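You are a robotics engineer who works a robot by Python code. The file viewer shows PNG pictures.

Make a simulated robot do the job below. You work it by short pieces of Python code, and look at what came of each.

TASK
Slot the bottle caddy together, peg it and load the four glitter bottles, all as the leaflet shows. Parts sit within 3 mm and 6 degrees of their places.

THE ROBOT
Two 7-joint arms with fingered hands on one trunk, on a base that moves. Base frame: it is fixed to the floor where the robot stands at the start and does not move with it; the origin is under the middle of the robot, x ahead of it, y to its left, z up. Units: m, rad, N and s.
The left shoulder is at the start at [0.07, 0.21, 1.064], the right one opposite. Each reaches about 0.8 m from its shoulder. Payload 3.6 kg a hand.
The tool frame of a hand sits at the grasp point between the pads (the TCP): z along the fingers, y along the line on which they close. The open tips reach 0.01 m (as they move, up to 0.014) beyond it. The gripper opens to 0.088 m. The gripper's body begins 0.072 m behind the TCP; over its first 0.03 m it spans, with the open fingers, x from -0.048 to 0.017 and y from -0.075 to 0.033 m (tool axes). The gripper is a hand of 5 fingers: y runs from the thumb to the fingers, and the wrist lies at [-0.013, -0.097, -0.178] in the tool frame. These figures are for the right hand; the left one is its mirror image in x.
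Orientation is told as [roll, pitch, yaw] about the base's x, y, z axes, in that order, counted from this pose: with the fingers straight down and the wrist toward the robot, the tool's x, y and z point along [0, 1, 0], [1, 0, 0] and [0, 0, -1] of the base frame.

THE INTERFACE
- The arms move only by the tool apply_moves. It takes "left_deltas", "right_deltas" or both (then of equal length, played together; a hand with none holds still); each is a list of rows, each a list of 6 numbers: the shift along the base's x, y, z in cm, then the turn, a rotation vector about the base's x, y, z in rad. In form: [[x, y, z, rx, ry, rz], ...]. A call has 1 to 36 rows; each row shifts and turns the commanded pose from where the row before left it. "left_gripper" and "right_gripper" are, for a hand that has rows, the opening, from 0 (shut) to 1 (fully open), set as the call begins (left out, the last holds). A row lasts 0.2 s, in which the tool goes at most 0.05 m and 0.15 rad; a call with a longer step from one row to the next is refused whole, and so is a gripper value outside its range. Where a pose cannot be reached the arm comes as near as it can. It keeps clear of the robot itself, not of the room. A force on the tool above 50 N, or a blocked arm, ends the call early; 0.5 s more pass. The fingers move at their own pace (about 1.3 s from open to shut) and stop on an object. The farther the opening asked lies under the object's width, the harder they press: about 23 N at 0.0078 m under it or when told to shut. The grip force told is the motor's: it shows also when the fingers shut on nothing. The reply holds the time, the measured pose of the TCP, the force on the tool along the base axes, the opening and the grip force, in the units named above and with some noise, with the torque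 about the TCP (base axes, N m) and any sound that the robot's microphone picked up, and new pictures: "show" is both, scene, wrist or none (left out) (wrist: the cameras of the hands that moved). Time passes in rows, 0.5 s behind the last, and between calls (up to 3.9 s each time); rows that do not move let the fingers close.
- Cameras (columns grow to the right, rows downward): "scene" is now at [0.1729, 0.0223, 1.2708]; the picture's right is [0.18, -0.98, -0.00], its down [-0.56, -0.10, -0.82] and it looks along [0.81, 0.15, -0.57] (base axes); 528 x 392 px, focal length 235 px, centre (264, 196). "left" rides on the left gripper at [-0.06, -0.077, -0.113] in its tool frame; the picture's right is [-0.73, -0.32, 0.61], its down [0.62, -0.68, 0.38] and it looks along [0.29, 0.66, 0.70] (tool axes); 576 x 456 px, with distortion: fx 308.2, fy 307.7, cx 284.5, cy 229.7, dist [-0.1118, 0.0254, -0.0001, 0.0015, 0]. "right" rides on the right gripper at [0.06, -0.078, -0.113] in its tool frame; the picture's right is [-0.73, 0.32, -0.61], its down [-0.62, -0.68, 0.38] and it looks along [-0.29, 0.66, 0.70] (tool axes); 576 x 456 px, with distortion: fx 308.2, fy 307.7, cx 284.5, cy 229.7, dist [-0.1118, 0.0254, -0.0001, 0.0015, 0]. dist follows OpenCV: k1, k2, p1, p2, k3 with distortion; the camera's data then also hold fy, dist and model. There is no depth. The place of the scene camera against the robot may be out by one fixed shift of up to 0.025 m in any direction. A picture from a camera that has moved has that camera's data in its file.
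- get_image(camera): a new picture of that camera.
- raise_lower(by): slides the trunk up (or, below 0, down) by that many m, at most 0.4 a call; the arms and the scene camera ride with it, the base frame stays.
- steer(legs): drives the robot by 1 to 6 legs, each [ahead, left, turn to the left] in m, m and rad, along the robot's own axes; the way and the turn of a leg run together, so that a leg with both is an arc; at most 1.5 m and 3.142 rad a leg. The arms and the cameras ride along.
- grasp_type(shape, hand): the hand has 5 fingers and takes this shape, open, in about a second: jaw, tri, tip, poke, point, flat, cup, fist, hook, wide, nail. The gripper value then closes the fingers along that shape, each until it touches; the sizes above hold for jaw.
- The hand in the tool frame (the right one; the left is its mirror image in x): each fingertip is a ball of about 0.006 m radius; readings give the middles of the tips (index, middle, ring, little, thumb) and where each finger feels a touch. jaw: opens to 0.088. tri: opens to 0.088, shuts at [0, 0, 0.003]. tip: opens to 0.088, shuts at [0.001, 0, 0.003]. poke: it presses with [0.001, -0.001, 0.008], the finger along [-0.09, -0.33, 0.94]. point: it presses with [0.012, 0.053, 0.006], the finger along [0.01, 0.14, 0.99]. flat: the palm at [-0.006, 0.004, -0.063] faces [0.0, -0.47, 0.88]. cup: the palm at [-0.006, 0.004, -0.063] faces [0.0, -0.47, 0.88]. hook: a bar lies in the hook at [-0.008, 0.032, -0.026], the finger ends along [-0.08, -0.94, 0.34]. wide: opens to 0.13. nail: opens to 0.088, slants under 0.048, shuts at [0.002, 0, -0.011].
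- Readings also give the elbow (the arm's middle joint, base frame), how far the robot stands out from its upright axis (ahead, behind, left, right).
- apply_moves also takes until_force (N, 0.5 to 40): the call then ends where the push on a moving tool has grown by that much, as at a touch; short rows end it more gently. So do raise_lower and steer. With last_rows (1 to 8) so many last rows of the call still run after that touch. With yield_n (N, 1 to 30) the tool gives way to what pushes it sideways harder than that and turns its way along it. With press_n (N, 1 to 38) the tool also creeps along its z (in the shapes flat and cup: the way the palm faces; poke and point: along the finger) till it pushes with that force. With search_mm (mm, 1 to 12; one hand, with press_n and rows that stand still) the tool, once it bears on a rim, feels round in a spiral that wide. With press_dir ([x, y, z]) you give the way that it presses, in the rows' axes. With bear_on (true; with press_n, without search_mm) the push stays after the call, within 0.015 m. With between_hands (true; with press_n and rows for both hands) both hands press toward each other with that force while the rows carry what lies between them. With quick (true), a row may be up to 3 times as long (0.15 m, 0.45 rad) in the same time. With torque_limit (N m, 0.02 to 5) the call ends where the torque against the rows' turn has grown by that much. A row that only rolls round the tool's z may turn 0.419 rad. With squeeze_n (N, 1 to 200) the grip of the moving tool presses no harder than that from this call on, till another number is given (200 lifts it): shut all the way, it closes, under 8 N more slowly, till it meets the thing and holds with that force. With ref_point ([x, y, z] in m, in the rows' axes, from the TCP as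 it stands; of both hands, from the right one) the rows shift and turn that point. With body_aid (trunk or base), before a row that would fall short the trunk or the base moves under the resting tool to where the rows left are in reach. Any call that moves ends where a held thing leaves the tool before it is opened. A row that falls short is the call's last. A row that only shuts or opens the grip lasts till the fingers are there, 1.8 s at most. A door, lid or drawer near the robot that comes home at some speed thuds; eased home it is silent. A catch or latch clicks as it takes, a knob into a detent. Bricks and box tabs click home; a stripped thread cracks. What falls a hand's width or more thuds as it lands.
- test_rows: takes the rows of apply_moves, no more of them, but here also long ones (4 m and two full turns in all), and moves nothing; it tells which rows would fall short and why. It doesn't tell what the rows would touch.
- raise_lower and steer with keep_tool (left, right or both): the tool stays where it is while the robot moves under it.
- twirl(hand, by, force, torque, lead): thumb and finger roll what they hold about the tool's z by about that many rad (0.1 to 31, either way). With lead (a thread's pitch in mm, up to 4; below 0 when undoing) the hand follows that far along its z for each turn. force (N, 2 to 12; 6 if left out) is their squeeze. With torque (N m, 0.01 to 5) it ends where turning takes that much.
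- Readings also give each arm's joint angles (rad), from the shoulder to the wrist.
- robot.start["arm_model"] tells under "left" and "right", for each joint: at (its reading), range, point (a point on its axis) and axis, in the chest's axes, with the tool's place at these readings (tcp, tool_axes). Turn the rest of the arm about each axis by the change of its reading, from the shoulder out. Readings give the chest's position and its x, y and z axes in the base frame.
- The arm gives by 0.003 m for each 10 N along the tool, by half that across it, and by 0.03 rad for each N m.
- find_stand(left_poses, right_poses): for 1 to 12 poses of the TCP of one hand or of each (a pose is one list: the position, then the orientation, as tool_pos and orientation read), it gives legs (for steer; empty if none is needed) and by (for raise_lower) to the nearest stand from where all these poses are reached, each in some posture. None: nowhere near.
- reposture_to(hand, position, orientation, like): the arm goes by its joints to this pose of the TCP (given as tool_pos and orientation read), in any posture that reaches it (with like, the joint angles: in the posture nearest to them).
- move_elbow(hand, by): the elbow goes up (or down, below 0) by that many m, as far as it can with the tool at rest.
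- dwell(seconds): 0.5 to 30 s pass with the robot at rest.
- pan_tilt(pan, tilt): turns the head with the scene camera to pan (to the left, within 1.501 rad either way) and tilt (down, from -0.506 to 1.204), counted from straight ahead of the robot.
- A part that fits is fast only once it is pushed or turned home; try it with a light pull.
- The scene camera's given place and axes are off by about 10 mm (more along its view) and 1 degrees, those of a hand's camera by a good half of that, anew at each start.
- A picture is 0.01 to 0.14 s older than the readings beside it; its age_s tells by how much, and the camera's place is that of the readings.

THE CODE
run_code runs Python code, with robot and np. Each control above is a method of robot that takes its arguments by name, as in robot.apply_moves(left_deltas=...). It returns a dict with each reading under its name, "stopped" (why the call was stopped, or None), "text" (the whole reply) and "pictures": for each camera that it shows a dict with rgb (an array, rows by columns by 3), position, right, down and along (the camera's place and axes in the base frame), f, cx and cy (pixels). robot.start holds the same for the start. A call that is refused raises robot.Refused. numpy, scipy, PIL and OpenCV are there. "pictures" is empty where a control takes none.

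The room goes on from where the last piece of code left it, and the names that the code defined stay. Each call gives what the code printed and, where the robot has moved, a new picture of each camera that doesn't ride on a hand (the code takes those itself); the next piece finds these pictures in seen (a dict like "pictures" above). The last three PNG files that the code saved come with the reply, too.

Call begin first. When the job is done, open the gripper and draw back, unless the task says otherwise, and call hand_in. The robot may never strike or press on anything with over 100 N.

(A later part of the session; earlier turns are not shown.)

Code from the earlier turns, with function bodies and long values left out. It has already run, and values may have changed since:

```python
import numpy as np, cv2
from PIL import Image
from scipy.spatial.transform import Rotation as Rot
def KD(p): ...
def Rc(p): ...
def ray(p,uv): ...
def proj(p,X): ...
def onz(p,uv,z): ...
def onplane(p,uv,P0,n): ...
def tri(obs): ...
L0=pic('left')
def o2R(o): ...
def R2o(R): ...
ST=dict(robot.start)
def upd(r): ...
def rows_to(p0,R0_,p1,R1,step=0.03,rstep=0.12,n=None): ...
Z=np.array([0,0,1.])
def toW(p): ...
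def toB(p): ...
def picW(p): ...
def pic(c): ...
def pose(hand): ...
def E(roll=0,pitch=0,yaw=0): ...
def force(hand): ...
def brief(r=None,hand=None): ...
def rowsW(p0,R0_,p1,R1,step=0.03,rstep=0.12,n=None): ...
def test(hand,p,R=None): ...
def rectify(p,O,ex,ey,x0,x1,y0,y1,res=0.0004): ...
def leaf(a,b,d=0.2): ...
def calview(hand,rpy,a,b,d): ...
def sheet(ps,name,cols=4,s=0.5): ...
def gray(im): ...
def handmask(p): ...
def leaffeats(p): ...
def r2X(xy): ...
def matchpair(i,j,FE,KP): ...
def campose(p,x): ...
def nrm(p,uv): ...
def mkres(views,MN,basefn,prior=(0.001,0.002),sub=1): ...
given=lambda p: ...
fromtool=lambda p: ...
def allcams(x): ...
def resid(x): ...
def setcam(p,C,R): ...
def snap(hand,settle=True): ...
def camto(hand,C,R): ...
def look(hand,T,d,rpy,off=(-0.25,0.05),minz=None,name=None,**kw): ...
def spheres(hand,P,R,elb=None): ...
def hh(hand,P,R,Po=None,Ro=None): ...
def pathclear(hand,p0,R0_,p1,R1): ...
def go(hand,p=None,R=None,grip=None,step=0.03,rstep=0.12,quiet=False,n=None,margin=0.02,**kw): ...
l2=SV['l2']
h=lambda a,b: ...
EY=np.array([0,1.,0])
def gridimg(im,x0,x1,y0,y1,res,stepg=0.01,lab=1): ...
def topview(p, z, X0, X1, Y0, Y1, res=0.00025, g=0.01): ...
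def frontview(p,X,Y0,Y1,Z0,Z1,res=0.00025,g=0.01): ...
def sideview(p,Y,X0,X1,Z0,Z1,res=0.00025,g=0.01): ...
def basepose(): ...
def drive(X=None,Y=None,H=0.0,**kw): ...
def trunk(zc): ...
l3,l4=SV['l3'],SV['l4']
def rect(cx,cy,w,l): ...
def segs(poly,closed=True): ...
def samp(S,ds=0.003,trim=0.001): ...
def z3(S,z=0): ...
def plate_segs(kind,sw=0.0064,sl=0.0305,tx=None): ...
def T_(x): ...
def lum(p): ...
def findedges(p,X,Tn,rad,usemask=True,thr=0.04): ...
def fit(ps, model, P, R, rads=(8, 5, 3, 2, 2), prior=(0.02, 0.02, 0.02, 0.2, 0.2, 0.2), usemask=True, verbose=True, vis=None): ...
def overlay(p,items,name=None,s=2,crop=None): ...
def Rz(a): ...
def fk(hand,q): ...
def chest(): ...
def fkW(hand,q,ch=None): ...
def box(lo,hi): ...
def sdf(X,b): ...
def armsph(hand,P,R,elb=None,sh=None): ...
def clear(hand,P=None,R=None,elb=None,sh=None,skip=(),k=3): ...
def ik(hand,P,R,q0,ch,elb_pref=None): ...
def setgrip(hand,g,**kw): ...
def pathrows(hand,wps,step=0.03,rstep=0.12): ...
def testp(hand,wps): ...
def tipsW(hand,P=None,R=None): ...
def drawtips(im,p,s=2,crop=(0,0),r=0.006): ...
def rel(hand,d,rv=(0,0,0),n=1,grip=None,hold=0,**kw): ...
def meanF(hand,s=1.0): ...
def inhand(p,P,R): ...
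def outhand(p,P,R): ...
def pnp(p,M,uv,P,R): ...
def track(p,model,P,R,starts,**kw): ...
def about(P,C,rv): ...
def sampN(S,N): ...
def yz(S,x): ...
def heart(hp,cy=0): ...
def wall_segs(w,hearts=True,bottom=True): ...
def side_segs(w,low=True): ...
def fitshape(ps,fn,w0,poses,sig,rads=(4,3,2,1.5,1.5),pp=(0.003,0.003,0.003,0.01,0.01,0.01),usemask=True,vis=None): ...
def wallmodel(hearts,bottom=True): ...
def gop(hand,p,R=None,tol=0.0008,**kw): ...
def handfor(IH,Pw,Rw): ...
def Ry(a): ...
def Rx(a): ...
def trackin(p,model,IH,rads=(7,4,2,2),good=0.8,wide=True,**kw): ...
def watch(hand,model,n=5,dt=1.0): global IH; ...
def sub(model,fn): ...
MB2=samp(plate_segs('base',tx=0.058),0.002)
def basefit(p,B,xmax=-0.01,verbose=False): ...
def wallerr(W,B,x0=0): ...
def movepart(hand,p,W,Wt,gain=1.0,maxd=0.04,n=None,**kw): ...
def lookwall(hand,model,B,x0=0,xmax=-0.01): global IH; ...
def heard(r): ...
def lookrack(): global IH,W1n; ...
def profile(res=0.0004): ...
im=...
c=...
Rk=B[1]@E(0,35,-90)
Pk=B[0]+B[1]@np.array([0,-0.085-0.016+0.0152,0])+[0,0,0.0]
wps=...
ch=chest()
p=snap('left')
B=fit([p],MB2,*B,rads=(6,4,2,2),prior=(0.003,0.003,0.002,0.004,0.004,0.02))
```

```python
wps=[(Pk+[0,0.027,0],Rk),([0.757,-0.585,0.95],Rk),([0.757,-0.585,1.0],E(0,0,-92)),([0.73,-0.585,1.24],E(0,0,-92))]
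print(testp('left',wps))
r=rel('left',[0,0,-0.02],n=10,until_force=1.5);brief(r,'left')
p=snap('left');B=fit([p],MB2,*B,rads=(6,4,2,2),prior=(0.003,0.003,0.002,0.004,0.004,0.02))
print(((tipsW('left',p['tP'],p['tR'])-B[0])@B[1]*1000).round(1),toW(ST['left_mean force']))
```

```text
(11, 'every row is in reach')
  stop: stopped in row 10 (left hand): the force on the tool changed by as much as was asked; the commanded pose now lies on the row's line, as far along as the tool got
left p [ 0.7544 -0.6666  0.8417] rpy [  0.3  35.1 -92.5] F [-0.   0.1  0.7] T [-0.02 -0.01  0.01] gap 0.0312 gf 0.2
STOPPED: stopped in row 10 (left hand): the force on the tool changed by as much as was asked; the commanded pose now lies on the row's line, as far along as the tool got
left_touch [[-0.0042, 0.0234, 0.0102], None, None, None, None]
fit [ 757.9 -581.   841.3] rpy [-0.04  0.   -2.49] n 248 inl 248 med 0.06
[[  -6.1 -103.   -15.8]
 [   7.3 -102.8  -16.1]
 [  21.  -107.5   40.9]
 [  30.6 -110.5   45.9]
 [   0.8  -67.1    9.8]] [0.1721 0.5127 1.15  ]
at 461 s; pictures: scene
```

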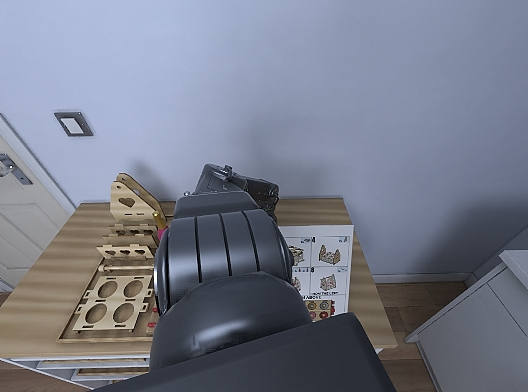

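```python
def lookbase(rads=(8,5,3,2),guess=None):
    global B
    p=snap('left');G=guess or B
    B=fit([p],MB2,*G,rads=rads)
    print('   tips',((tipsW('left',p['tP'],p['tR'])[[0,1,4]]-B[0])@B[1]*1000).round(1).tolist(),'F',toW(ST['left_mean force']).round(1),'touch',[t is not None for t in ST.get('left_touch',[])],'gf',ST['left_gripper_force'])
    return p
rel('left',[0,0,0.0007])
r=rel('left',B[1]@np.array([0,0.022,0]),n=8,until_force=2.5);p=lookbase()
r=rel('left',B[1]@np.array([0,0.006,0]),n=3,until_force=2.5);p=lookbase()
drawtips(overlay(p,[(MB2,*B)]),p).save('a.png')
```

```text
fit [ 757.2 -580.8  841.5] rpy [-0.04  0.09 -2.53] n 270 inl 270 med 0.07
   tips [[-5.7, -81.7, -15.5], [7.7, -81.6, -15.8], [1.3, -45.9, 10.2]] F [-0.1 -0.7 -0.1] touch [True, False, False, False, False] gf 0.1
fit [ 758.  -580.9  840.9] rpy [-0.02 -0.1  -2.91] n 217 inl 210 med 0.07
   tips [[-6.0, -73.1, -15.2], [7.8, -72.8, -14.7], [1.8, -39.1, 10.0]] F [-0.1 -0.4 -0. ] touch [True, False, False, False, False] gf 0.0
at 465 s; pictures: scene, a.png
```

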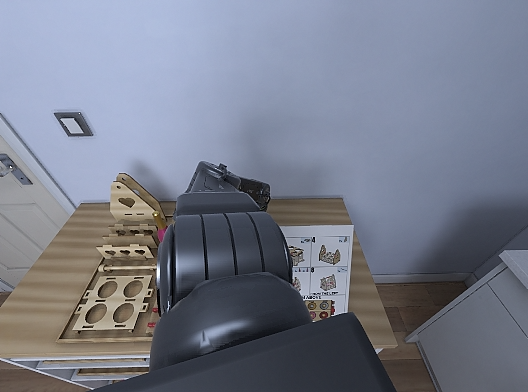

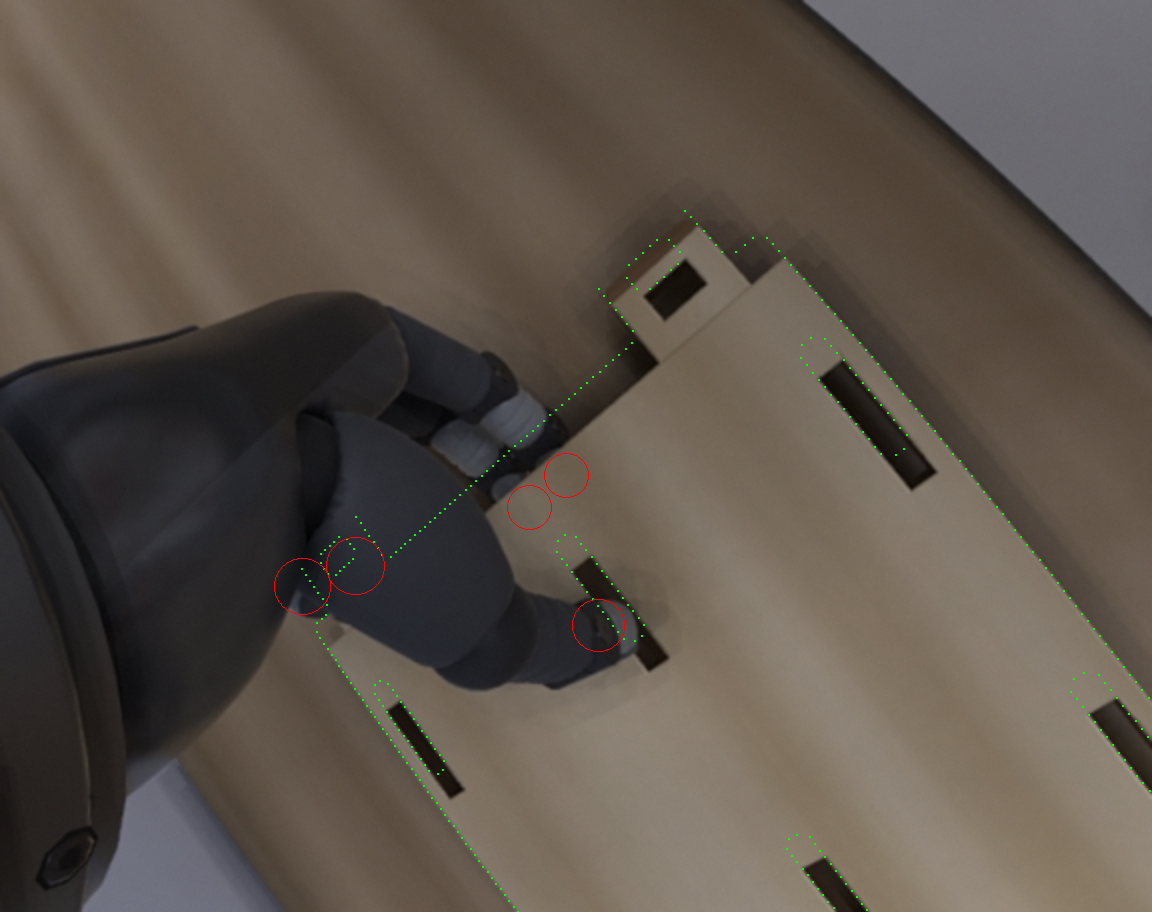

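```python
def lookbase(guess=None,rads=(8,5,3,2),show=False):
    global B
    p=snap('left');G=guess or B
    B=track(p,MB2,*G,[(G[1]@np.array([0,d,0]),np.eye(3)) for d in(0,0.005,-0.005,0.01,-0.01)],rads=rads)
    print('   tips',((tipsW('left',p['tP'],p['tR'])[[0,1,4]]-B[0])@B[1]*1000).round(1).tolist(),'F',toW(ST['left_mean force']).round(1),'touch',[int(t is not None) for t in ST.get('left_touch',[])],'gf',ST['left_gripper_force'])
    if show: drawtips(overlay(p,[(MB2,*B)]),p).save('a.png')
    return p
p=lookbase()
Bflat=B
def tilted(al,B0=None):
    B0=B0 or Bflat
    piv=np.array([0,0.082,-0.022]);R=Rx(-min(al,30))
    P=piv-R@piv
    if al>30:
        piv2=P+R@np.array([0,0.105,-0.007]);R2=Rx(-(al-30));P=piv2+R2@(P-piv2);R=R2@R
    return B0[0]+B0[1]@P,B0[1]@R
def platept(T,v): return T[0]+T[1]@np.array(v)
e0=platept(tilted(0),[0,-0.085,-0.008]);e1=platept(tilted(7),[0,-0.085,-0.008]);print(e1-e0)
r=rel('left',e1-e0+[0,0.001,0],n=6);p=lookbase(tilted(6.5),show=True)
```

```text
track [ 757.9 -572.8  841.7] rpy [-0.11  0.02 -2.98] score 237/265
   tips [[-6.6, -81.0, -14.6], [7.6, -82.5, -15.2], [0.9, -46.5, 9.7]] F [-0.3 -0.8  0.1] touch [1, 0, 0, 0, 0] gf 0.1
[0.0002 0.003  0.0202]
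track [ 758.1 -568.8  851.5] rpy [-6.72 -0.05 -3.41] score 271/310
   tips [[-6.4, -82.0, -14.3], [8.0, -82.4, -14.0], [1.0, -49.5, 14.9]] F [-0.2 -0.  -1.1] touch [1, 0, 0, 0, 0] gf 0.1
at 468 s; pictures: scene, a.png
```

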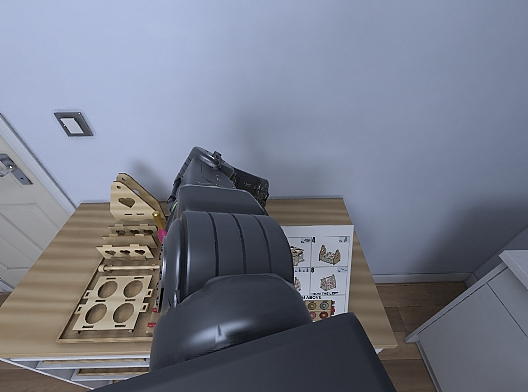

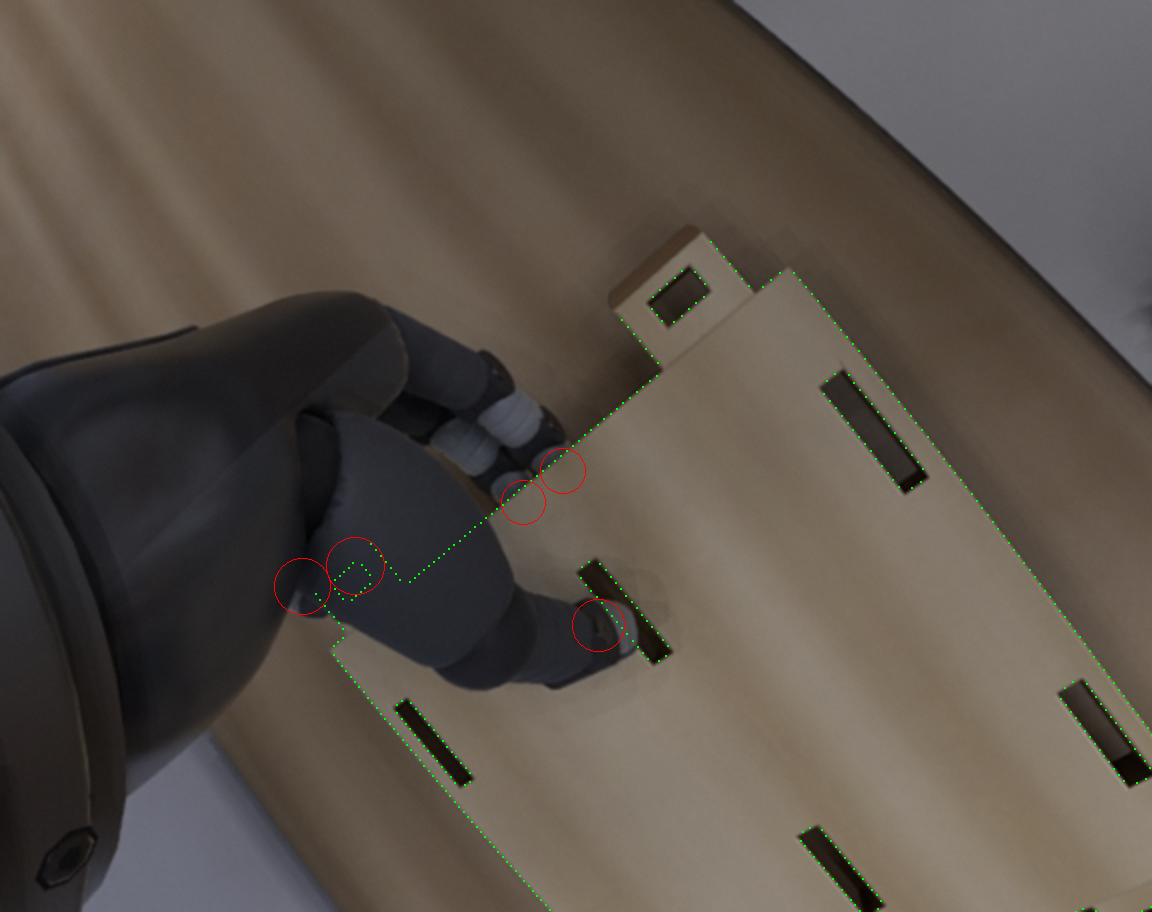

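```python
def alpha(B): return -Rot.from_matrix(B[1]).as_euler('xyz',degrees=True)[0]
def tiltstep(da,extra=0.0,hand_rot=0.0,**kw):
    # turn the plate about its lowest far point; carry the fingertip with it
    al=alpha(B);c1=platept(B,[0,0.082,-0.022]);c2=platept(B,[0,0.105,-0.007]);piv=c1 if c1[2]<c2[2] else c2
    dR=Rot.from_rotvec(-B[1][:,0]*np.radians(da)).as_matrix();Bn=(piv+dR@(B[0]-piv),dR@B[1])
    P,R=pose('left');f=tipsW('left')[:2].mean(0);fn=piv+dR@(f-piv)+Bn[1][:,1]*extra
    rv=-B[1][:,0]*np.radians(hand_rot);Pn=fn+Rot.from_rotvec(rv).as_matrix()@(P-f)
    r=rel('left',Pn-P,rv,n=max(3,int(np.linalg.norm(Pn-P)/0.004)),**kw);return Bn
for da,ex in((7,0.002),(7,0.004)):
    G=tiltstep(da,ex,until_force=4);p=lookbase(G,show=True);print(platept(B,[0.058,0.106,-0.004]),platept(B,[-0.058,0.106,-0.004]))
```

```text
track [ 758.4 -563.8  859.4] rpy [-13.71  -0.02  -2.66] score 328/388
   tips [[-6.9, -81.2, -14.0], [8.0, -81.7, -13.9], [1.5, -52.5, 18.7]] F [-0.3 -1.  -0.6] touch [1, 0, 0, 0, 0] gf 0.1
[ 0.821  -0.4645  0.8304] [ 0.7052 -0.4592  0.8304]
track [ 760.  -559.   868.5] rpy [-20.77   0.05  -1.56] score 403/471
   tips [[-8.8, -76.8, -14.1], [5.1, -78.1, -13.9], [-0.7, -53.0, 22.2]] F [-0.  -0.1 -0.9] touch [1, 0, 0, 0, 0] gf 0.1
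[ 0.8206 -0.4629  0.8271] [ 0.7046 -0.4597  0.8272]
at 472 s; pictures: scene, a.png
```

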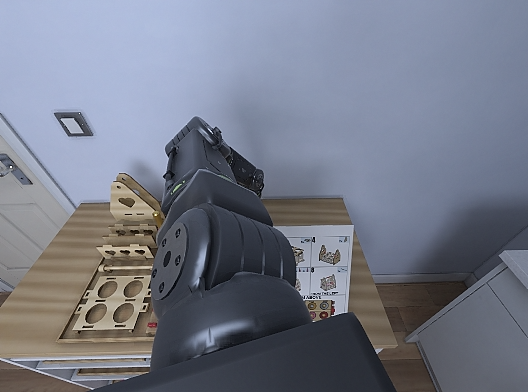

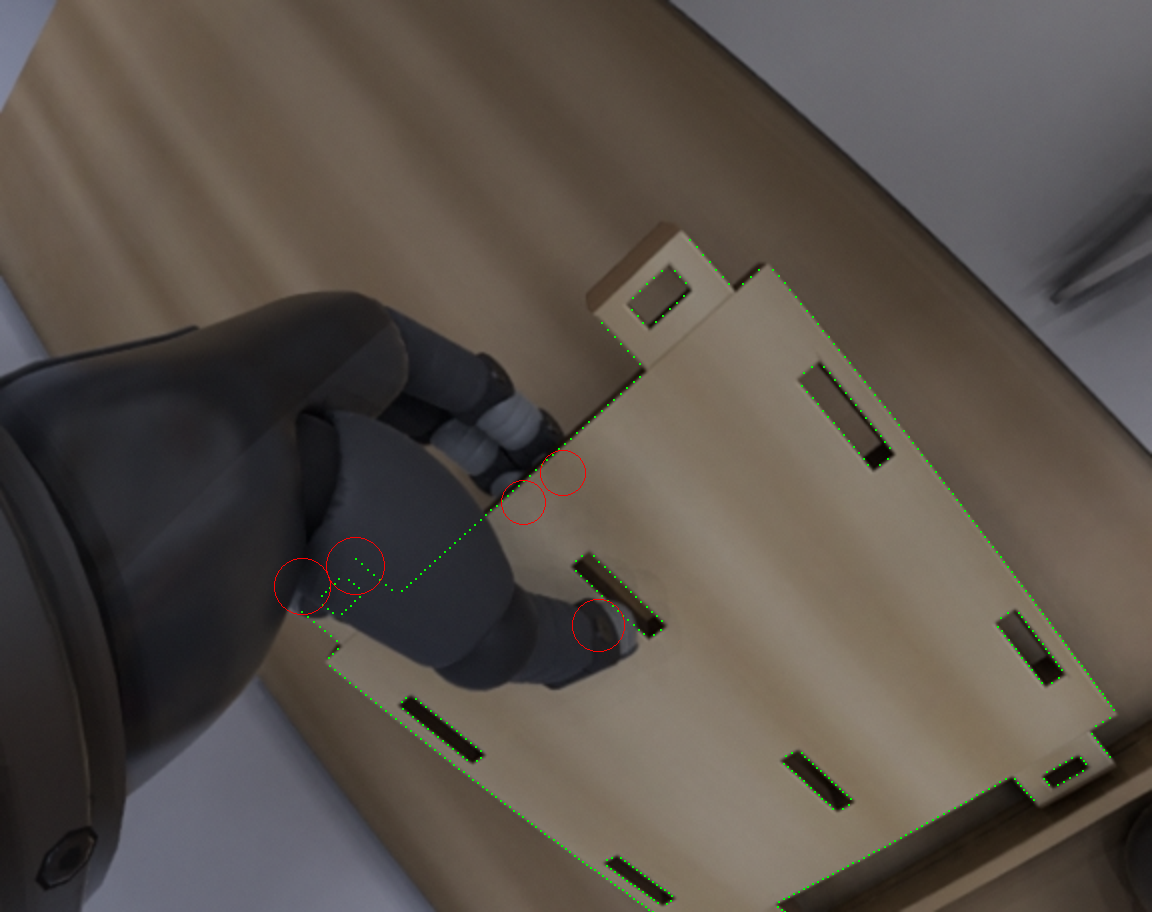

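```python
for da in(9,9,9):
    ty=((tipsW('left',p['tP'],p['tR'])[:2].mean(0)-B[0])@B[1])[1]
    G=tiltstep(da,float(np.clip(-0.068-ty,0,0.004)),until_force=4);p=lookbase(G,show=True)
print(platept(B,[0.058,0.106,-0.004]),platept(B,[-0.058,0.106,-0.004]),clear('left',k=2),ST['left_joint angles'])
```

```text
track [ 760.7 -549.4  878.8] rpy [-29.94   0.05  -0.17] score 462/530
   tips [[-10.4, -72.5, -14.3], [3.2, -74.1, -14.1], [-1.8, -55.0, 25.5]] F [-0.1 -0.5 -0.4] touch [1, 0, 0, 0, 0] gf 0.1
track [ 761.4 -540.3  890.7] rpy [-37.84  -0.03   0.6 ] score 448/520
   tips [[-13.1, -65.8, -12.2], [2.3, -67.8, -14.6], [-2.2, -54.3, 27.4]] F [-0.2 -0.4 -0.8] touch [1, 0, 0, 0, 0] gf 0.0
track [ 761.6 -529.8  902. ] rpy [-47.07   0.08   0.61] score 443/521
   tips [[-11.5, -65.5, -14.4], [2.1, -66.4, -15.0], [-2.4, -59.7, 28.5]] F [-0.1 -0.7 -0.7] touch [1, 0, 0, 0, 0] gf 0.2
[ 0.8187 -0.4599  0.8216] [ 0.7027 -0.4611  0.8217] [(0.09, 'leaflet', 'cam'), (0.135, 'wall', 'wrist')] [-0.691, 1.784, -0.887, 1.223, 0.119, 0.517, 1.299]
at 479 s; pictures: scene, a.png
```

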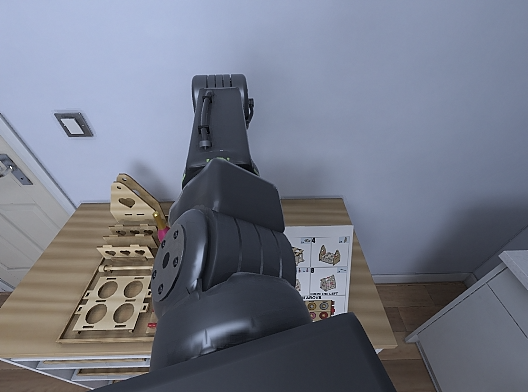

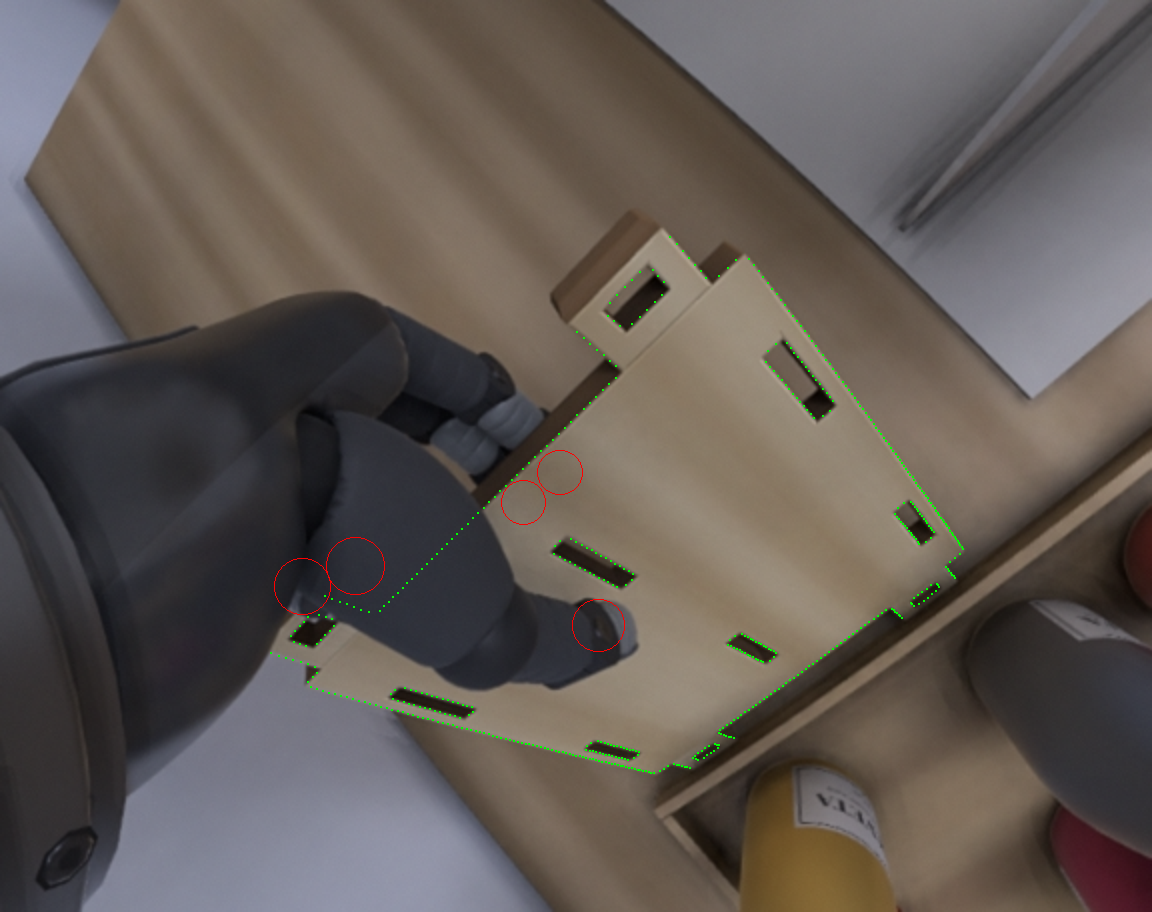

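```python
rel('left',[0,0,0],[0,0,np.radians(3)],hold=1)
setgrip('left',0.0,squeeze_n=6);upd(robot.dwell(seconds=0.5))
c2=platept(B,[0,0.105,-0.007]);dR=Rot.from_rotvec(-B[1][:,0]*np.radians(4)).as_matrix()
p=lookbase((c2+dR@(B[0]-c2),dR@B[1]))
setgrip('left',0.0,squeeze_n=16);p=lookbase()
IH=inhand(p,*B)
def platepose(al,Ytcp=None,lift=0.0):
    R=Rz(0.6)@Rx(-al);P=np.array([0.7615,0,0.8195+lift])
    low=min((R@np.array(v))[2] for v in([0,0.106,-0.006],[0,0.104,-0.008],[0,0.106,-0.002],[0,0.082,-0.022]))
    P[2]-=low;Ph,Rh=handfor(IH,P,R);P[1]=Ytcp-Ph[1];return P,R
Y0=p['tP'][1];print(Y0)
for al in(62,75):
    Ph,Rh=handfor(IH,*platepose(al,Y0,0.0005));go('left',Ph,Rh,step=0.006,rstep=0.04,quiet=True)
    p=snap('left');B=trackin(p,MB2,IH);IH=inhand(p,*B)
    print('   tips',((tipsW('left',p['tP'],p['tR'])[[0,1,4]]-B[0])@B[1]*1000).round(1).tolist(),'F',toW(ST['left_mean force']).round(1),clear('left',k=1))
drawtips(overlay(p,[(MB2,*B)]),p).save('a.png')
```

```text
track [ 761.9 -527.6  903.2] rpy [-48.17   0.08   0.59] score 425/498
   tips [[-11.6, -63.9, -13.8], [2.9, -64.3, -14.4], [-4.5, -65.1, 4.1]] F [-0.2 -0.9 -0.1] touch [1, 1, 0, 0, 1] gf 6.0
track [ 761.9 -527.6  903.4] rpy [-48.26   0.09   0.65] score 427/501
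   tips [[-12.2, -64.5, -13.1], [2.8, -64.0, -12.8], [-5.9, -64.4, 2.6]] F [ 0.4 -0.6  0. ] touch [1, 1, 0, 0, 1] gf 16.3
-0.5678429725918563
in-hand [ 758.7 -541.8  916.3] rpy [-61.61   0.14   1.97] score 407/490
   tips [[-12.3, -64.5, -12.9], [2.8, -64.2, -12.9], [-5.6, -64.4, 2.7]] F [ 0.1 -0.1 -1.3] [(0.092, 'leaflet', 'cam')]
in-hand [ 761.9 -554.5  923.3] rpy [-74.87   0.16   3.55] score 391/482
   tips [[-11.9, -63.9, -13.0], [3.9, -64.4, -12.8], [-5.6, -64.7, 2.3]] F [-0.   0.  -1.1] [(0.094, 'leaflet', 'cam')]
at 489 s; pictures: scene, a.png
```

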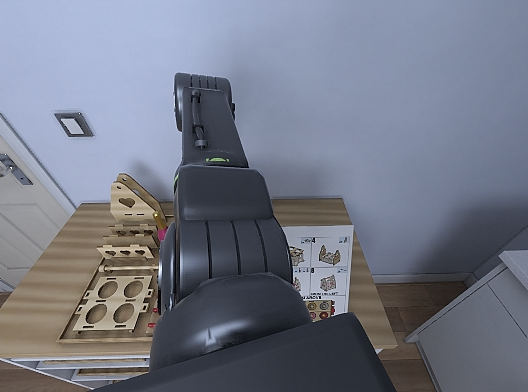

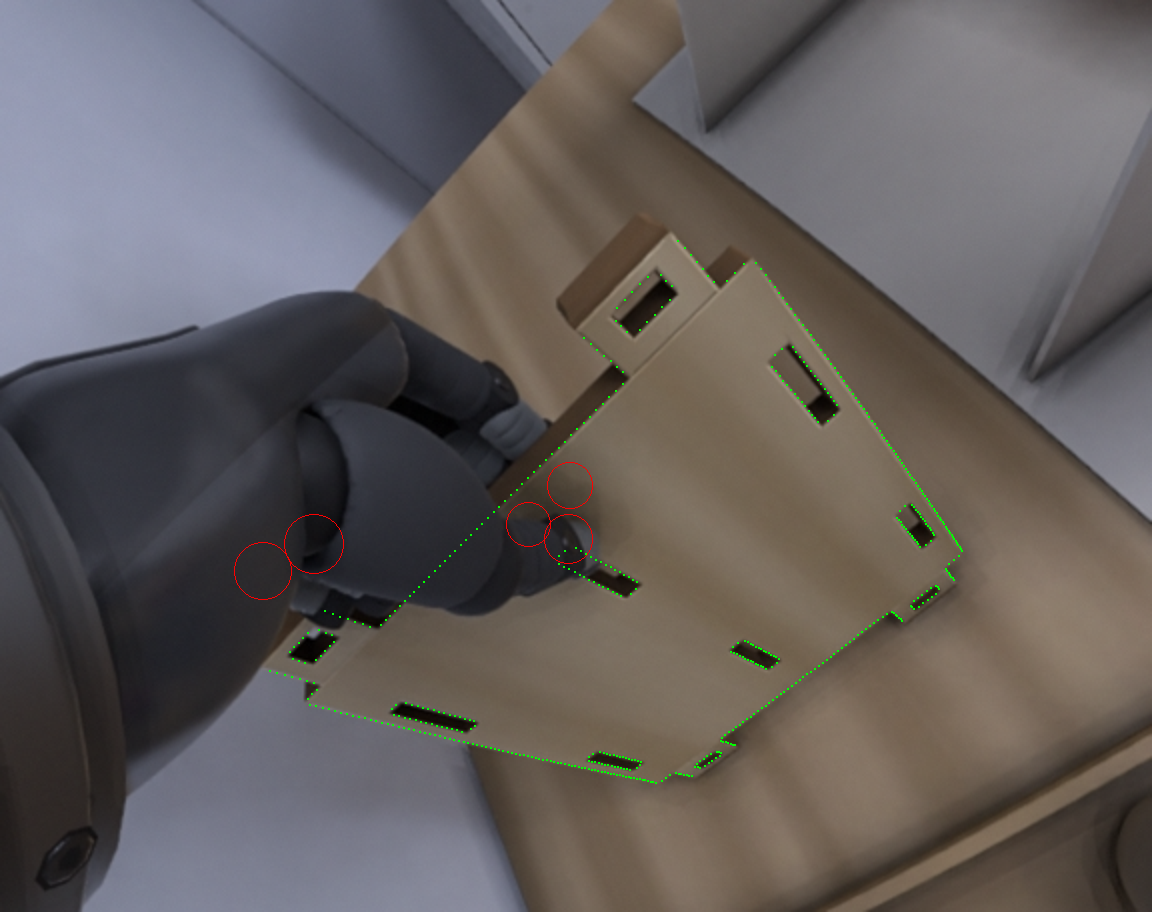

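```python
def showin():
    global IH,B
    p=snap('left');B=trackin(p,MB2,IH);IH=inhand(p,*B)
    print('   tips',((tipsW('left',p['tP'],p['tR'])[[0,1,4]]-B[0])@B[1]*1000).round(1).tolist(),'F',toW(ST['left_mean force']).round(1),clear('left',k=1),'t',ST['time']);return p
setgrip('left',0.0,squeeze_n=20)
Ph,Rh=handfor(IH,*platepose(89,Y0,0.001));go('left',Ph,Rh,step=0.006,rstep=0.04,quiet=True);p=showin()
rel('left',[0,0,0.012],n=4);p=showin()
upd(robot.dwell(seconds=5));p=showin();brief(None,'left');print(ST['left_joint angles'])
Rh=pose('left')[1]
print(testp('left',[([0.755,-0.57,1.15],Rh),([0.73,-0.60,1.285],Rh)]))
```

```text
in-hand [ 761.1 -570.7  927.9] rpy [-88.66   0.5   -0.88] score 327/466
   tips [[-11.8, -63.7, -13.1], [1.5, -65.0, -12.6], [-5.9, -64.5, 2.4]] F [-0.  -0.1 -2.2] [(0.075, 'silvern', 'cam')] t 492.1
in-hand [ 761.7 -571.3  939. ] rpy [-88.75   0.37  -0.81] score 314/460
   tips [[-11.8, -63.8, -13.1], [1.5, -65.0, -12.5], [-5.8, -64.5, 2.4]] F [ 0.   0.  -2.2] [(0.086, 'silvern', 'cam')] t 493.7
in-hand [ 761.8 -571.5  938.9] rpy [-89.18   0.62  -1.02] score 314/459
   tips [[-10.9, -64.5, -12.7], [1.2, -64.9, -12.7], [-4.6, -64.5, 2.4]] F [ 0.2  0.1 -2.2] [(0.086, 'silvern', 'cam')] t 499.2
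left p [ 0.7586 -0.5682  1.0048] rpy [  2.1  -6.4 -93.6] F [-0.4  0.3 -1.6] T [0.05 0.02 0.04] gap 0.0101 gf 20.0
[-0.278, 1.658, -1.62, 1.009, 1.101, 1.304, 0.506]
(6, 'every row is in reach')
at 499 s; pictures: scene
```

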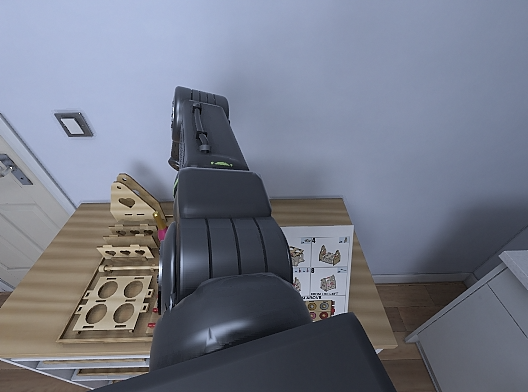

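```python
go('left',[0.755,-0.57,1.15],Rh,step=0.02,quiet=True)
go('left',[0.73,-0.60,1.29],Rh,step=0.02,quiet=True);p=showin();print(ST['left_joint angles'])
assert B[0][2]-0.11>1.095
drive(0.06,0.0,H=basepose()[2]);p=showin();brief()
```

```text
in-hand [ 735.2 -603.  1226.4] rpy [-89.16   0.64  -0.59] score 209/289
   tips [[-10.9, -64.6, -12.4], [1.2, -65.1, -12.6], [-5.3, -64.3, 3.1]] F [ 0.2 -0.1 -2.2] [(0.159, 'wall', 'wrist')] t 504.1
[0.255, 2.471, -1.651, 1.463, 0.532, 1.299, 0.981]
base [ 0.0535 -0.0102 -1.3142] None
in-hand [ 716.3   24.7 1225.8] rpy [-89.41   0.78  -0.58] score 251/369
   tips [[-11.1, -64.9, -12.5], [1.0, -65.4, -12.6], [-5.1, -65.2, 2.6]] F [ 0.2  0.3 -1.8] [(0.179, 'wall', 'wrist')] t 508.7
left p [0.713  0.0293 1.2912] rpy [  2.1  -6.4 -93.3] F [-0.2  0.5 -2.4] T [ 0.02  0.04 -0.02] gap 0.0096 gf 19.8
right p [-0.0217 -0.5118  1.2614] rpy [ -0.3 -10.  -75.3] F [ 0.   0.2 -1. ] T [ 0.01 -0.02 -0.01] gap 0.0185 gf 0.0
at 509 s; pictures: scene
```

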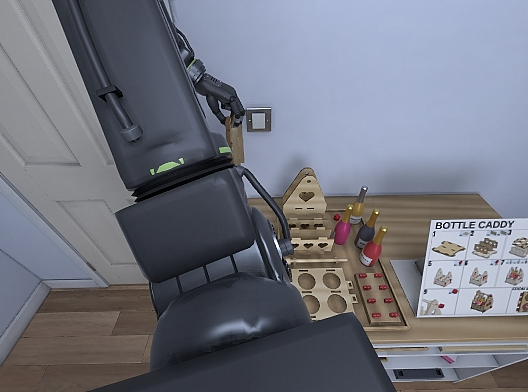

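```python
Rh=pose('left')[1]
print(testp('left',[([0.64,0.02,1.08],Rz(20)@Rh)]))
go('left',[0.64,0.02,1.08],Rz(20)@Rh,step=0.02,quiet=True);p=showin();print(ST['left_joint angles'])
r=upd(robot.steer(legs=[[0,0,float(np.radians(25))]],keep_tool='left'));print(r['stopped'],basepose());brief();print(ST['left_joint angles'])
print(testp('left',[([0.60,0.02,1.08],Rz(50)@Rh)]))
```

```text
(4, 'every row is in reach')
in-hand [ 643.    16.  1014.2] rpy [-89.76   1.62  19.26] score 259/478
   tips [[-11.7, -65.5, -11.8], [0.4, -66.1, -12.0], [-5.8, -65.9, 3.2]] F [-0.2  0.3 -2.3] [(0.207, 's1t', 'palm')] t 512.1
[0.686, 2.297, -2.005, 1.929, 0.846, 0.552, 0.52]
None [ 0.0575 -0.0038 -0.8822]
left p [0.6389 0.019  1.0822] rpy [  1.9  -6.6 -73.4] F [-0.4  0.1 -2.4] T [ 0.04  0.03 -0.01] gap 0.0091 gf 20.1
right p [ 0.1986 -0.4979  1.2598] rpy [ -0.2 -10.  -50.5] F [-0.8  0.5  0.3] T [ 0.01 -0.03  0.01] gap 0.0185 gf 0.1
[0.178, 1.993, -1.063, 1.99, 0.614, 0.222, 0.829]
(3, 'every row is in reach')
at 516 s; pictures: scene
```

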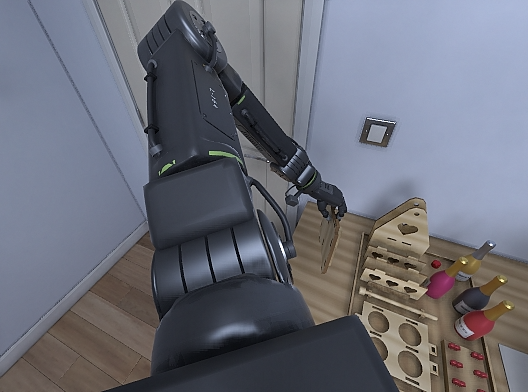

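```python
go('left',[0.60,0.02,1.08],Rz(50)@Rh,step=0.02,quiet=True)
r=upd(robot.steer(legs=[[0,0,float(np.radians(25))]],keep_tool='left'));print(r['stopped'],basepose(),ST['left_joint angles'])
go('left',[0.58,0.02,1.08],Rz(75)@Rh,step=0.02,quiet=True)
r=upd(robot.steer(legs=[[0,0,float(-basepose()[2])]],keep_tool='left'));print(r['stopped'],basepose(),ST['left_joint angles'])
go('left',[0.58,0.02,1.08],Rz(93)@Rh,step=0.02,quiet=True)
drive(-0.04,-0.10,keep_tool='left');p=showin();brief();print(ST['left_joint angles'])
upd(robot.pan_tilt(pan=0.1,tilt=0.8))
```

```text
None [ 0.056  -0.0074 -0.4482] [1.381, 1.295, -1.803, 2.155, 0.62, -0.726, 0.979]
None [ 0.0539 -0.0058  0.0048] [1.354, 0.548, -1.721, 1.925, 0.545, -1.147, 1.318]
base [-0.0372 -0.1039  0.0118] None
in-hand [ 581.3   20.8 1012.7] rpy [-88.99   3.21  91.25] score 359/443
   tips [[-11.9, -64.6, -11.7], [1.1, -65.7, -13.0], [-5.5, -65.6, 2.3]] F [-0.1  0.  -2.1] [(0.249, 'w1', 'palm')] t 532.9
left p [0.5782 0.0201 1.0801] rpy [ 1.9 -6.4 -0.3] F [ 0.1 -1.1 -1.8] T [-0.03  0.05 -0.05] gap 0.0096 gf 20.2
right p [ 0.4319 -0.3017  1.2598] rpy [ 0.  -9.9  0.4] F [ 0.  -0.1  0. ] T [-0.02  0.    0.  ] gap 0.0185 gf 0.0
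[1.44, 0.583, -1.77, 1.623, 0.661, -1.052, 1.358]
at 535 s; pictures: scene
```

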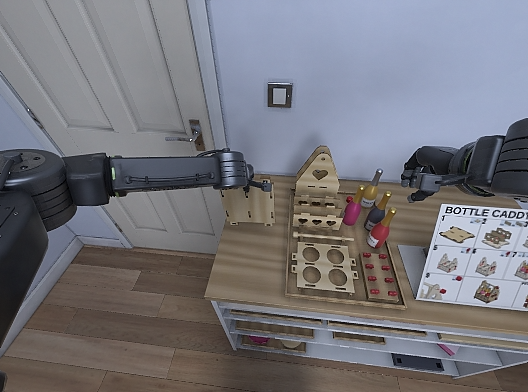

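```python
r=upd(robot.raise_lower(by=-0.15,keep_tool='left'));print(r['stopped'],ST['chest position'])
drive(0.02,-0.10,keep_tool='left');print(clear('right'))
TZ=0.8192
def layed(al,Xp=0.425,Yc=0.022,lift=0.0):
    # plate pose with its lower tab ends at Xp
    R=Rz(90)@Rx(-al);pts=[R@np.array(v) for v in([0,0.106,-0.006],[0,0.104,-0.008],[0,0.106,-0.002],[0,0.082,-0.022])]
    return np.array([Xp-pts[1][0],Yc,TZ+lift-min(q[2] for q in pts)]),R
p=showin()
print(testp('left',[handfor(IH,*layed(a)) for a in(88,70,50)]+[([0.58,0.022,0.90],E(0,35,0)),([0.59,0.022,0.842],E(0,35,0)),([0.625,0.022,0.842],E(0,35,0))]))
go('left',*handfor(IH,*layed(88,lift=0.03)),step=0.015,quiet=True);p=showin()
go('left',*handfor(IH,*layed(88,lift=0.008)),step=0.008,quiet=True);p=showin()
r=rel('left',[0,0,-0.012],n=6,until_force=1.2);p=showin()
drawtips(overlay(p,[(MB2,*B)]),p).save('a.png')
```

```text
None [0.0348, -0.1021, 1.218]
base [ 0.0164 -0.0959  0.0068] None
[(0.184, 'redn', 'palm'), (0.188, 'leaflet', 'palm'), (0.23, 'pinkn', 'palm')]
in-hand [ 580.8   21.3 1013.4] rpy [-89.1    3.34  93.23] score 304/393
   tips [[-12.1, -65.1, -12.7], [2.1, -65.7, -13.4], [-5.1, -65.8, 2.6]] F [ 0.2  0.2 -2. ] [(0.249, 'w1', 'palm')] t 540.2
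(11, 'every row is in reach')
in-hand [421.4  21.4 953.7] rpy [-87.77   1.25  89.01] score 324/423
   tips [[-12.0, -65.0, -12.9], [2.2, -65.9, -13.3], [-5.3, -65.9, 2.5]] F [ 0.1  0.2 -1.6] [(0.221, 'table', 'palm')] t 544.2
in-hand [419.5  20.1 932.9] rpy [-88.52   0.41  90.25] score 325/437
   tips [[-11.9, -65.0, -12.9], [2.3, -66.0, -13.3], [-5.1, -65.9, 2.5]] F [ 0.  -0.2 -2.2] [(0.2, 'table', 'palm')] t 545.8
  stop: stopped in row 6 (left hand): the force on the tool changed by as much as was asked; the commanded pose now lies on the row's line, as far along as the tool got
in-hand [419.2  21.2 925.7] rpy [-88.46   0.06  90.18] score 332/432
   tips [[-11.9, -64.9, -12.8], [2.3, -65.9, -13.3], [-5.1, -65.8, 2.6]] F [ 0.3 -0.7 -1. ] [(0.193, 'table', 'palm')] t 548.1
at 548 s; pictures: scene, a.png
```

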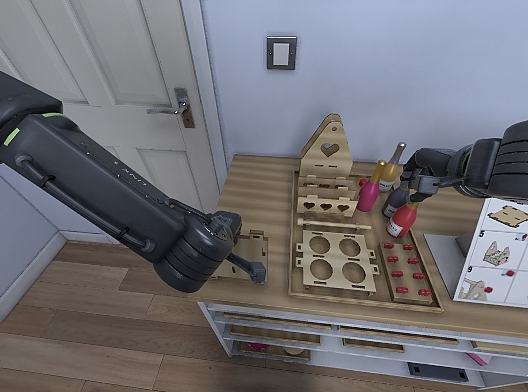

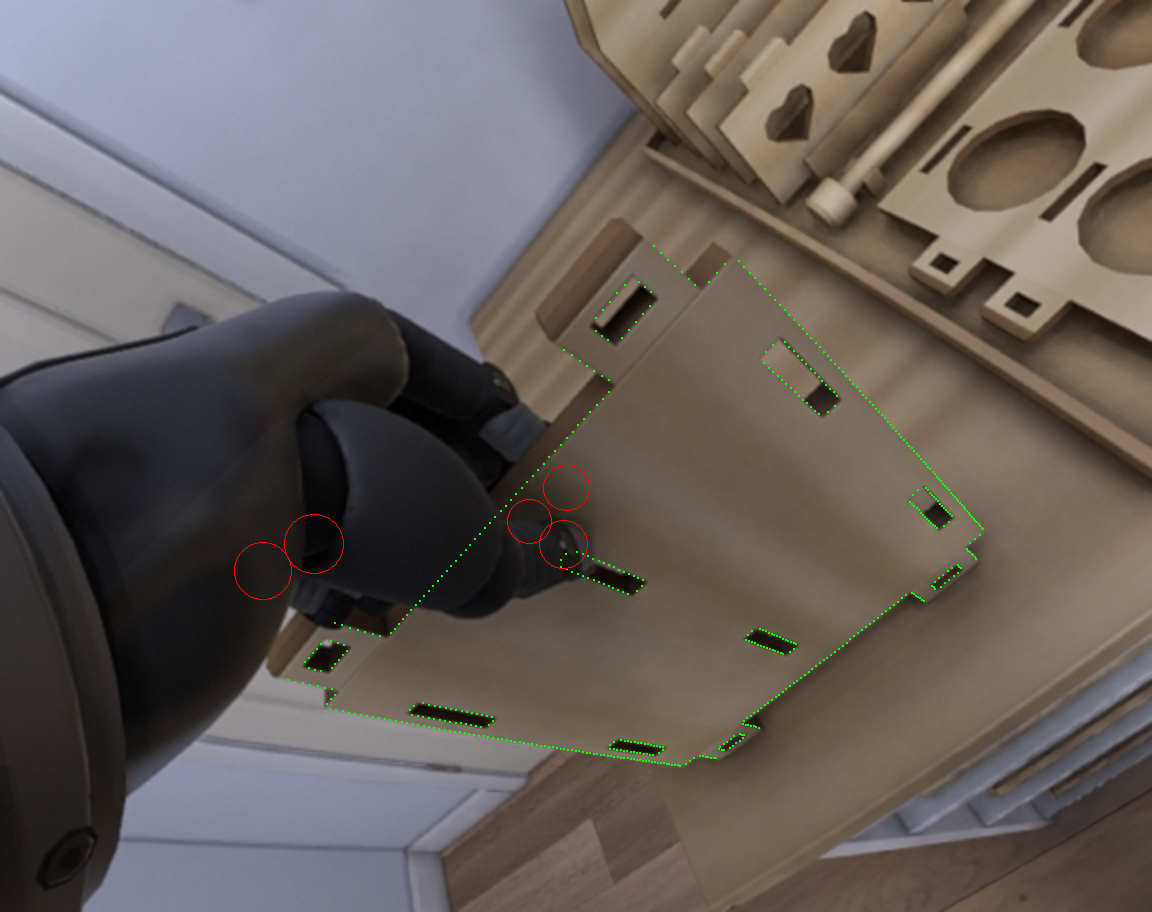

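```python
setgrip('left',0.0,squeeze_n=12)
for al in(76,64,54,46):
    go('left',*handfor(IH,*layed(al,lift=0.0003)),step=0.006,rstep=0.04,quiet=True);p=showin()
setgrip('left',0.15);setgrip('left',0.33)
c2=platept(B,[0,0.105,-0.007]);dR=Rot.from_rotvec(B[1][:,0]*np.radians(3.5)).as_matrix()
p=lookbase((c2+dR@(B[0]-c2),dR@B[1]),show=True);brief(None,'left')
```

```text
in-hand [442.2  22.1 924.1] rpy [-75.93   0.06  90.08] score 351/453
   tips [[-12.8, -65.4, -12.6], [1.6, -66.3, -13.6], [-4.4, -65.6, 4.6]] F [ 0.4 -0.1 -0.2] [(0.189, 'table', 'palm')] t 551.2
in-hand [465.3  21.1 918.2] rpy [-63.05   0.08  89.96] score 426/519
   tips [[-12.6, -65.7, -12.5], [1.8, -66.5, -13.5], [-5.8, -65.1, 4.1]] F [ 0.4 -0.4 -1. ] [(0.177, 'table', 'palm')] t 554.0
in-hand [477.2  22.6 907.6] rpy [-52.26   0.04  90.56] score 447/536
   tips [[-12.6, -65.9, -12.4], [1.7, -66.9, -13.4], [-5.8, -64.8, 4.1]] F [-0.1  0.2 -0.6] [(0.156, 'table', 'palm')] t 556.0
in-hand [491.3  20.8 898.7] rpy [-45.07   0.09  89.77] score 457/542
   tips [[-12.7, -66.4, -11.9], [2.3, -67.7, -12.8], [-6.1, -65.7, 3.6]] F [-0.2 -0.3 -1.6] [(0.14, 'table', 'palm')] t 557.8
track [492.9  20.9 894.4] rpy [-41.62   0.08  89.73] score 460/536
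   tips [[-13.1, -70.3, -15.0], [0.9, -71.5, -14.6], [-3.1, -61.5, 32.5]] F [ 0.5 -0.2 -0.7] touch [0, 1, 0, 0, 0] gf 0.1
left p [0.5352 0.0162 0.9506] rpy [ 3.9 34.3 -4.3] F [ 1.1 -0.6 -1.3] T [-0.03 -0.03  0.01] gap 0.0376 gf 0.1
at 560 s; pictures: scene, a.png
```

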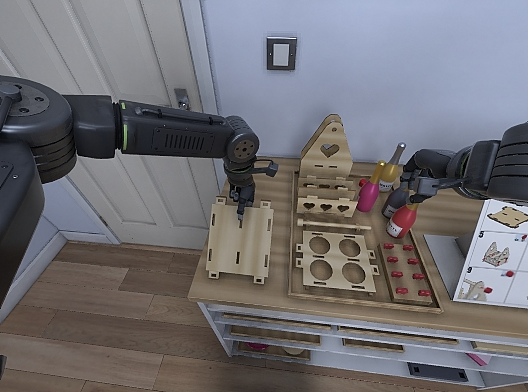

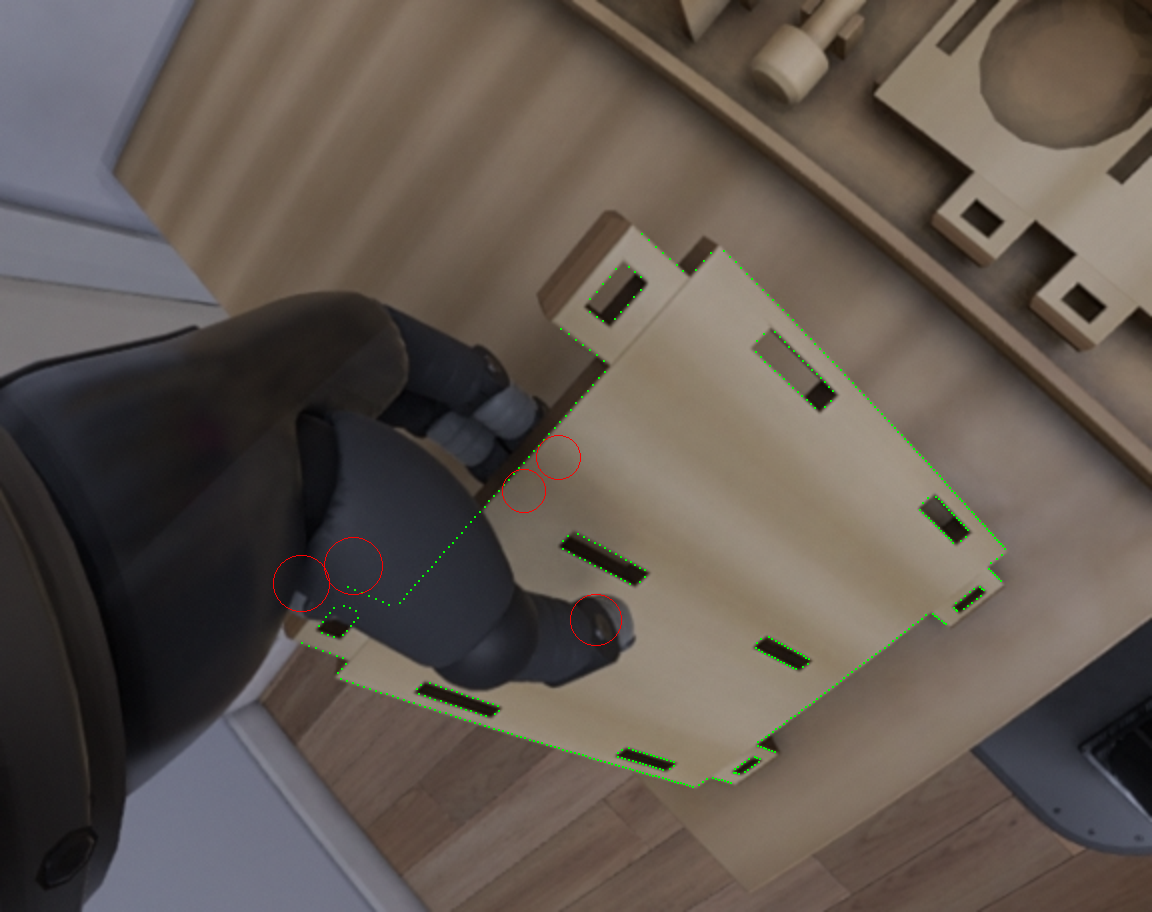

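```python
P,R=pose('left');f=tipsW('left')[:2].mean(0);dR=E(0,36,0)@R.T
rel('left',f+dR@(P-f)-P,Rot.from_matrix(dR).as_rotvec(),n=2)
for tgt in(32,22,13,6):
    G=tiltstep(tgt-alpha(B));p=lookbase(G)
f=tipsW('left')[:2].mean(0);print(f)
r=rel('left',[0.001,0,-(f[2]-TZ-0.006)],n=6,until_force=2.5)
p=lookbase((np.array([B[0][0]+0.002,B[0][1],0.8415]),Rz(90)),show=True)
```

```text
track [496.2  21.  882.3] rpy [-32.58  -0.01  89.15] score 445/529
   tips [[-11.2, -76.4, -13.4], [3.0, -76.2, -14.4], [-6.3, -62.1, 24.8]] F [-0.1 -0.1 -0.8] touch [1, 1, 0, 0, 0] gf 0.0
track [505.5  20.3 869.9] rpy [-22.61   0.01  89.24] score 387/473
   tips [[-12.0, -79.4, -14.6], [1.9, -78.1, -12.9], [-6.5, -57.7, 21.9]] F [ 0.2  0.  -0.8] touch [0, 1, 0, 0, 0] gf 0.0
track [511.2  21.  858.9] rpy [-12.93   0.    89.25] score 302/389
   tips [[-11.6, -81.0, -14.7], [2.6, -80.1, -14.4], [-6.1, -53.5, 17.6]] F [-0.2 -0.2 -0.9] touch [1, 0, 0, 0, 0] gf 0.1
track [514.4  20.9 850.4] rpy [-6.46  0.01 88.92] score 242/307
   tips [[-11.9, -80.5, -14.3], [2.5, -80.7, -15.7], [-6.4, -50.7, 13.2]] F [ 0.   0.1 -1.1] touch [1, 0, 0, 0, 0] gf 0.0
[0.5953 0.015  0.8448]
track [516.8  20.5 841. ] rpy [-0.03  0.02 88.96] score 220/274
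   tips [[-10.0, -81.0, -15.0], [2.0, -81.5, -16.7], [-5.7, -48.8, 8.6]] F [1.4 0.1 2.3] touch [1, 1, 0, 0, 0] gf 0.0
at 575 s; pictures: scene, a.png
```

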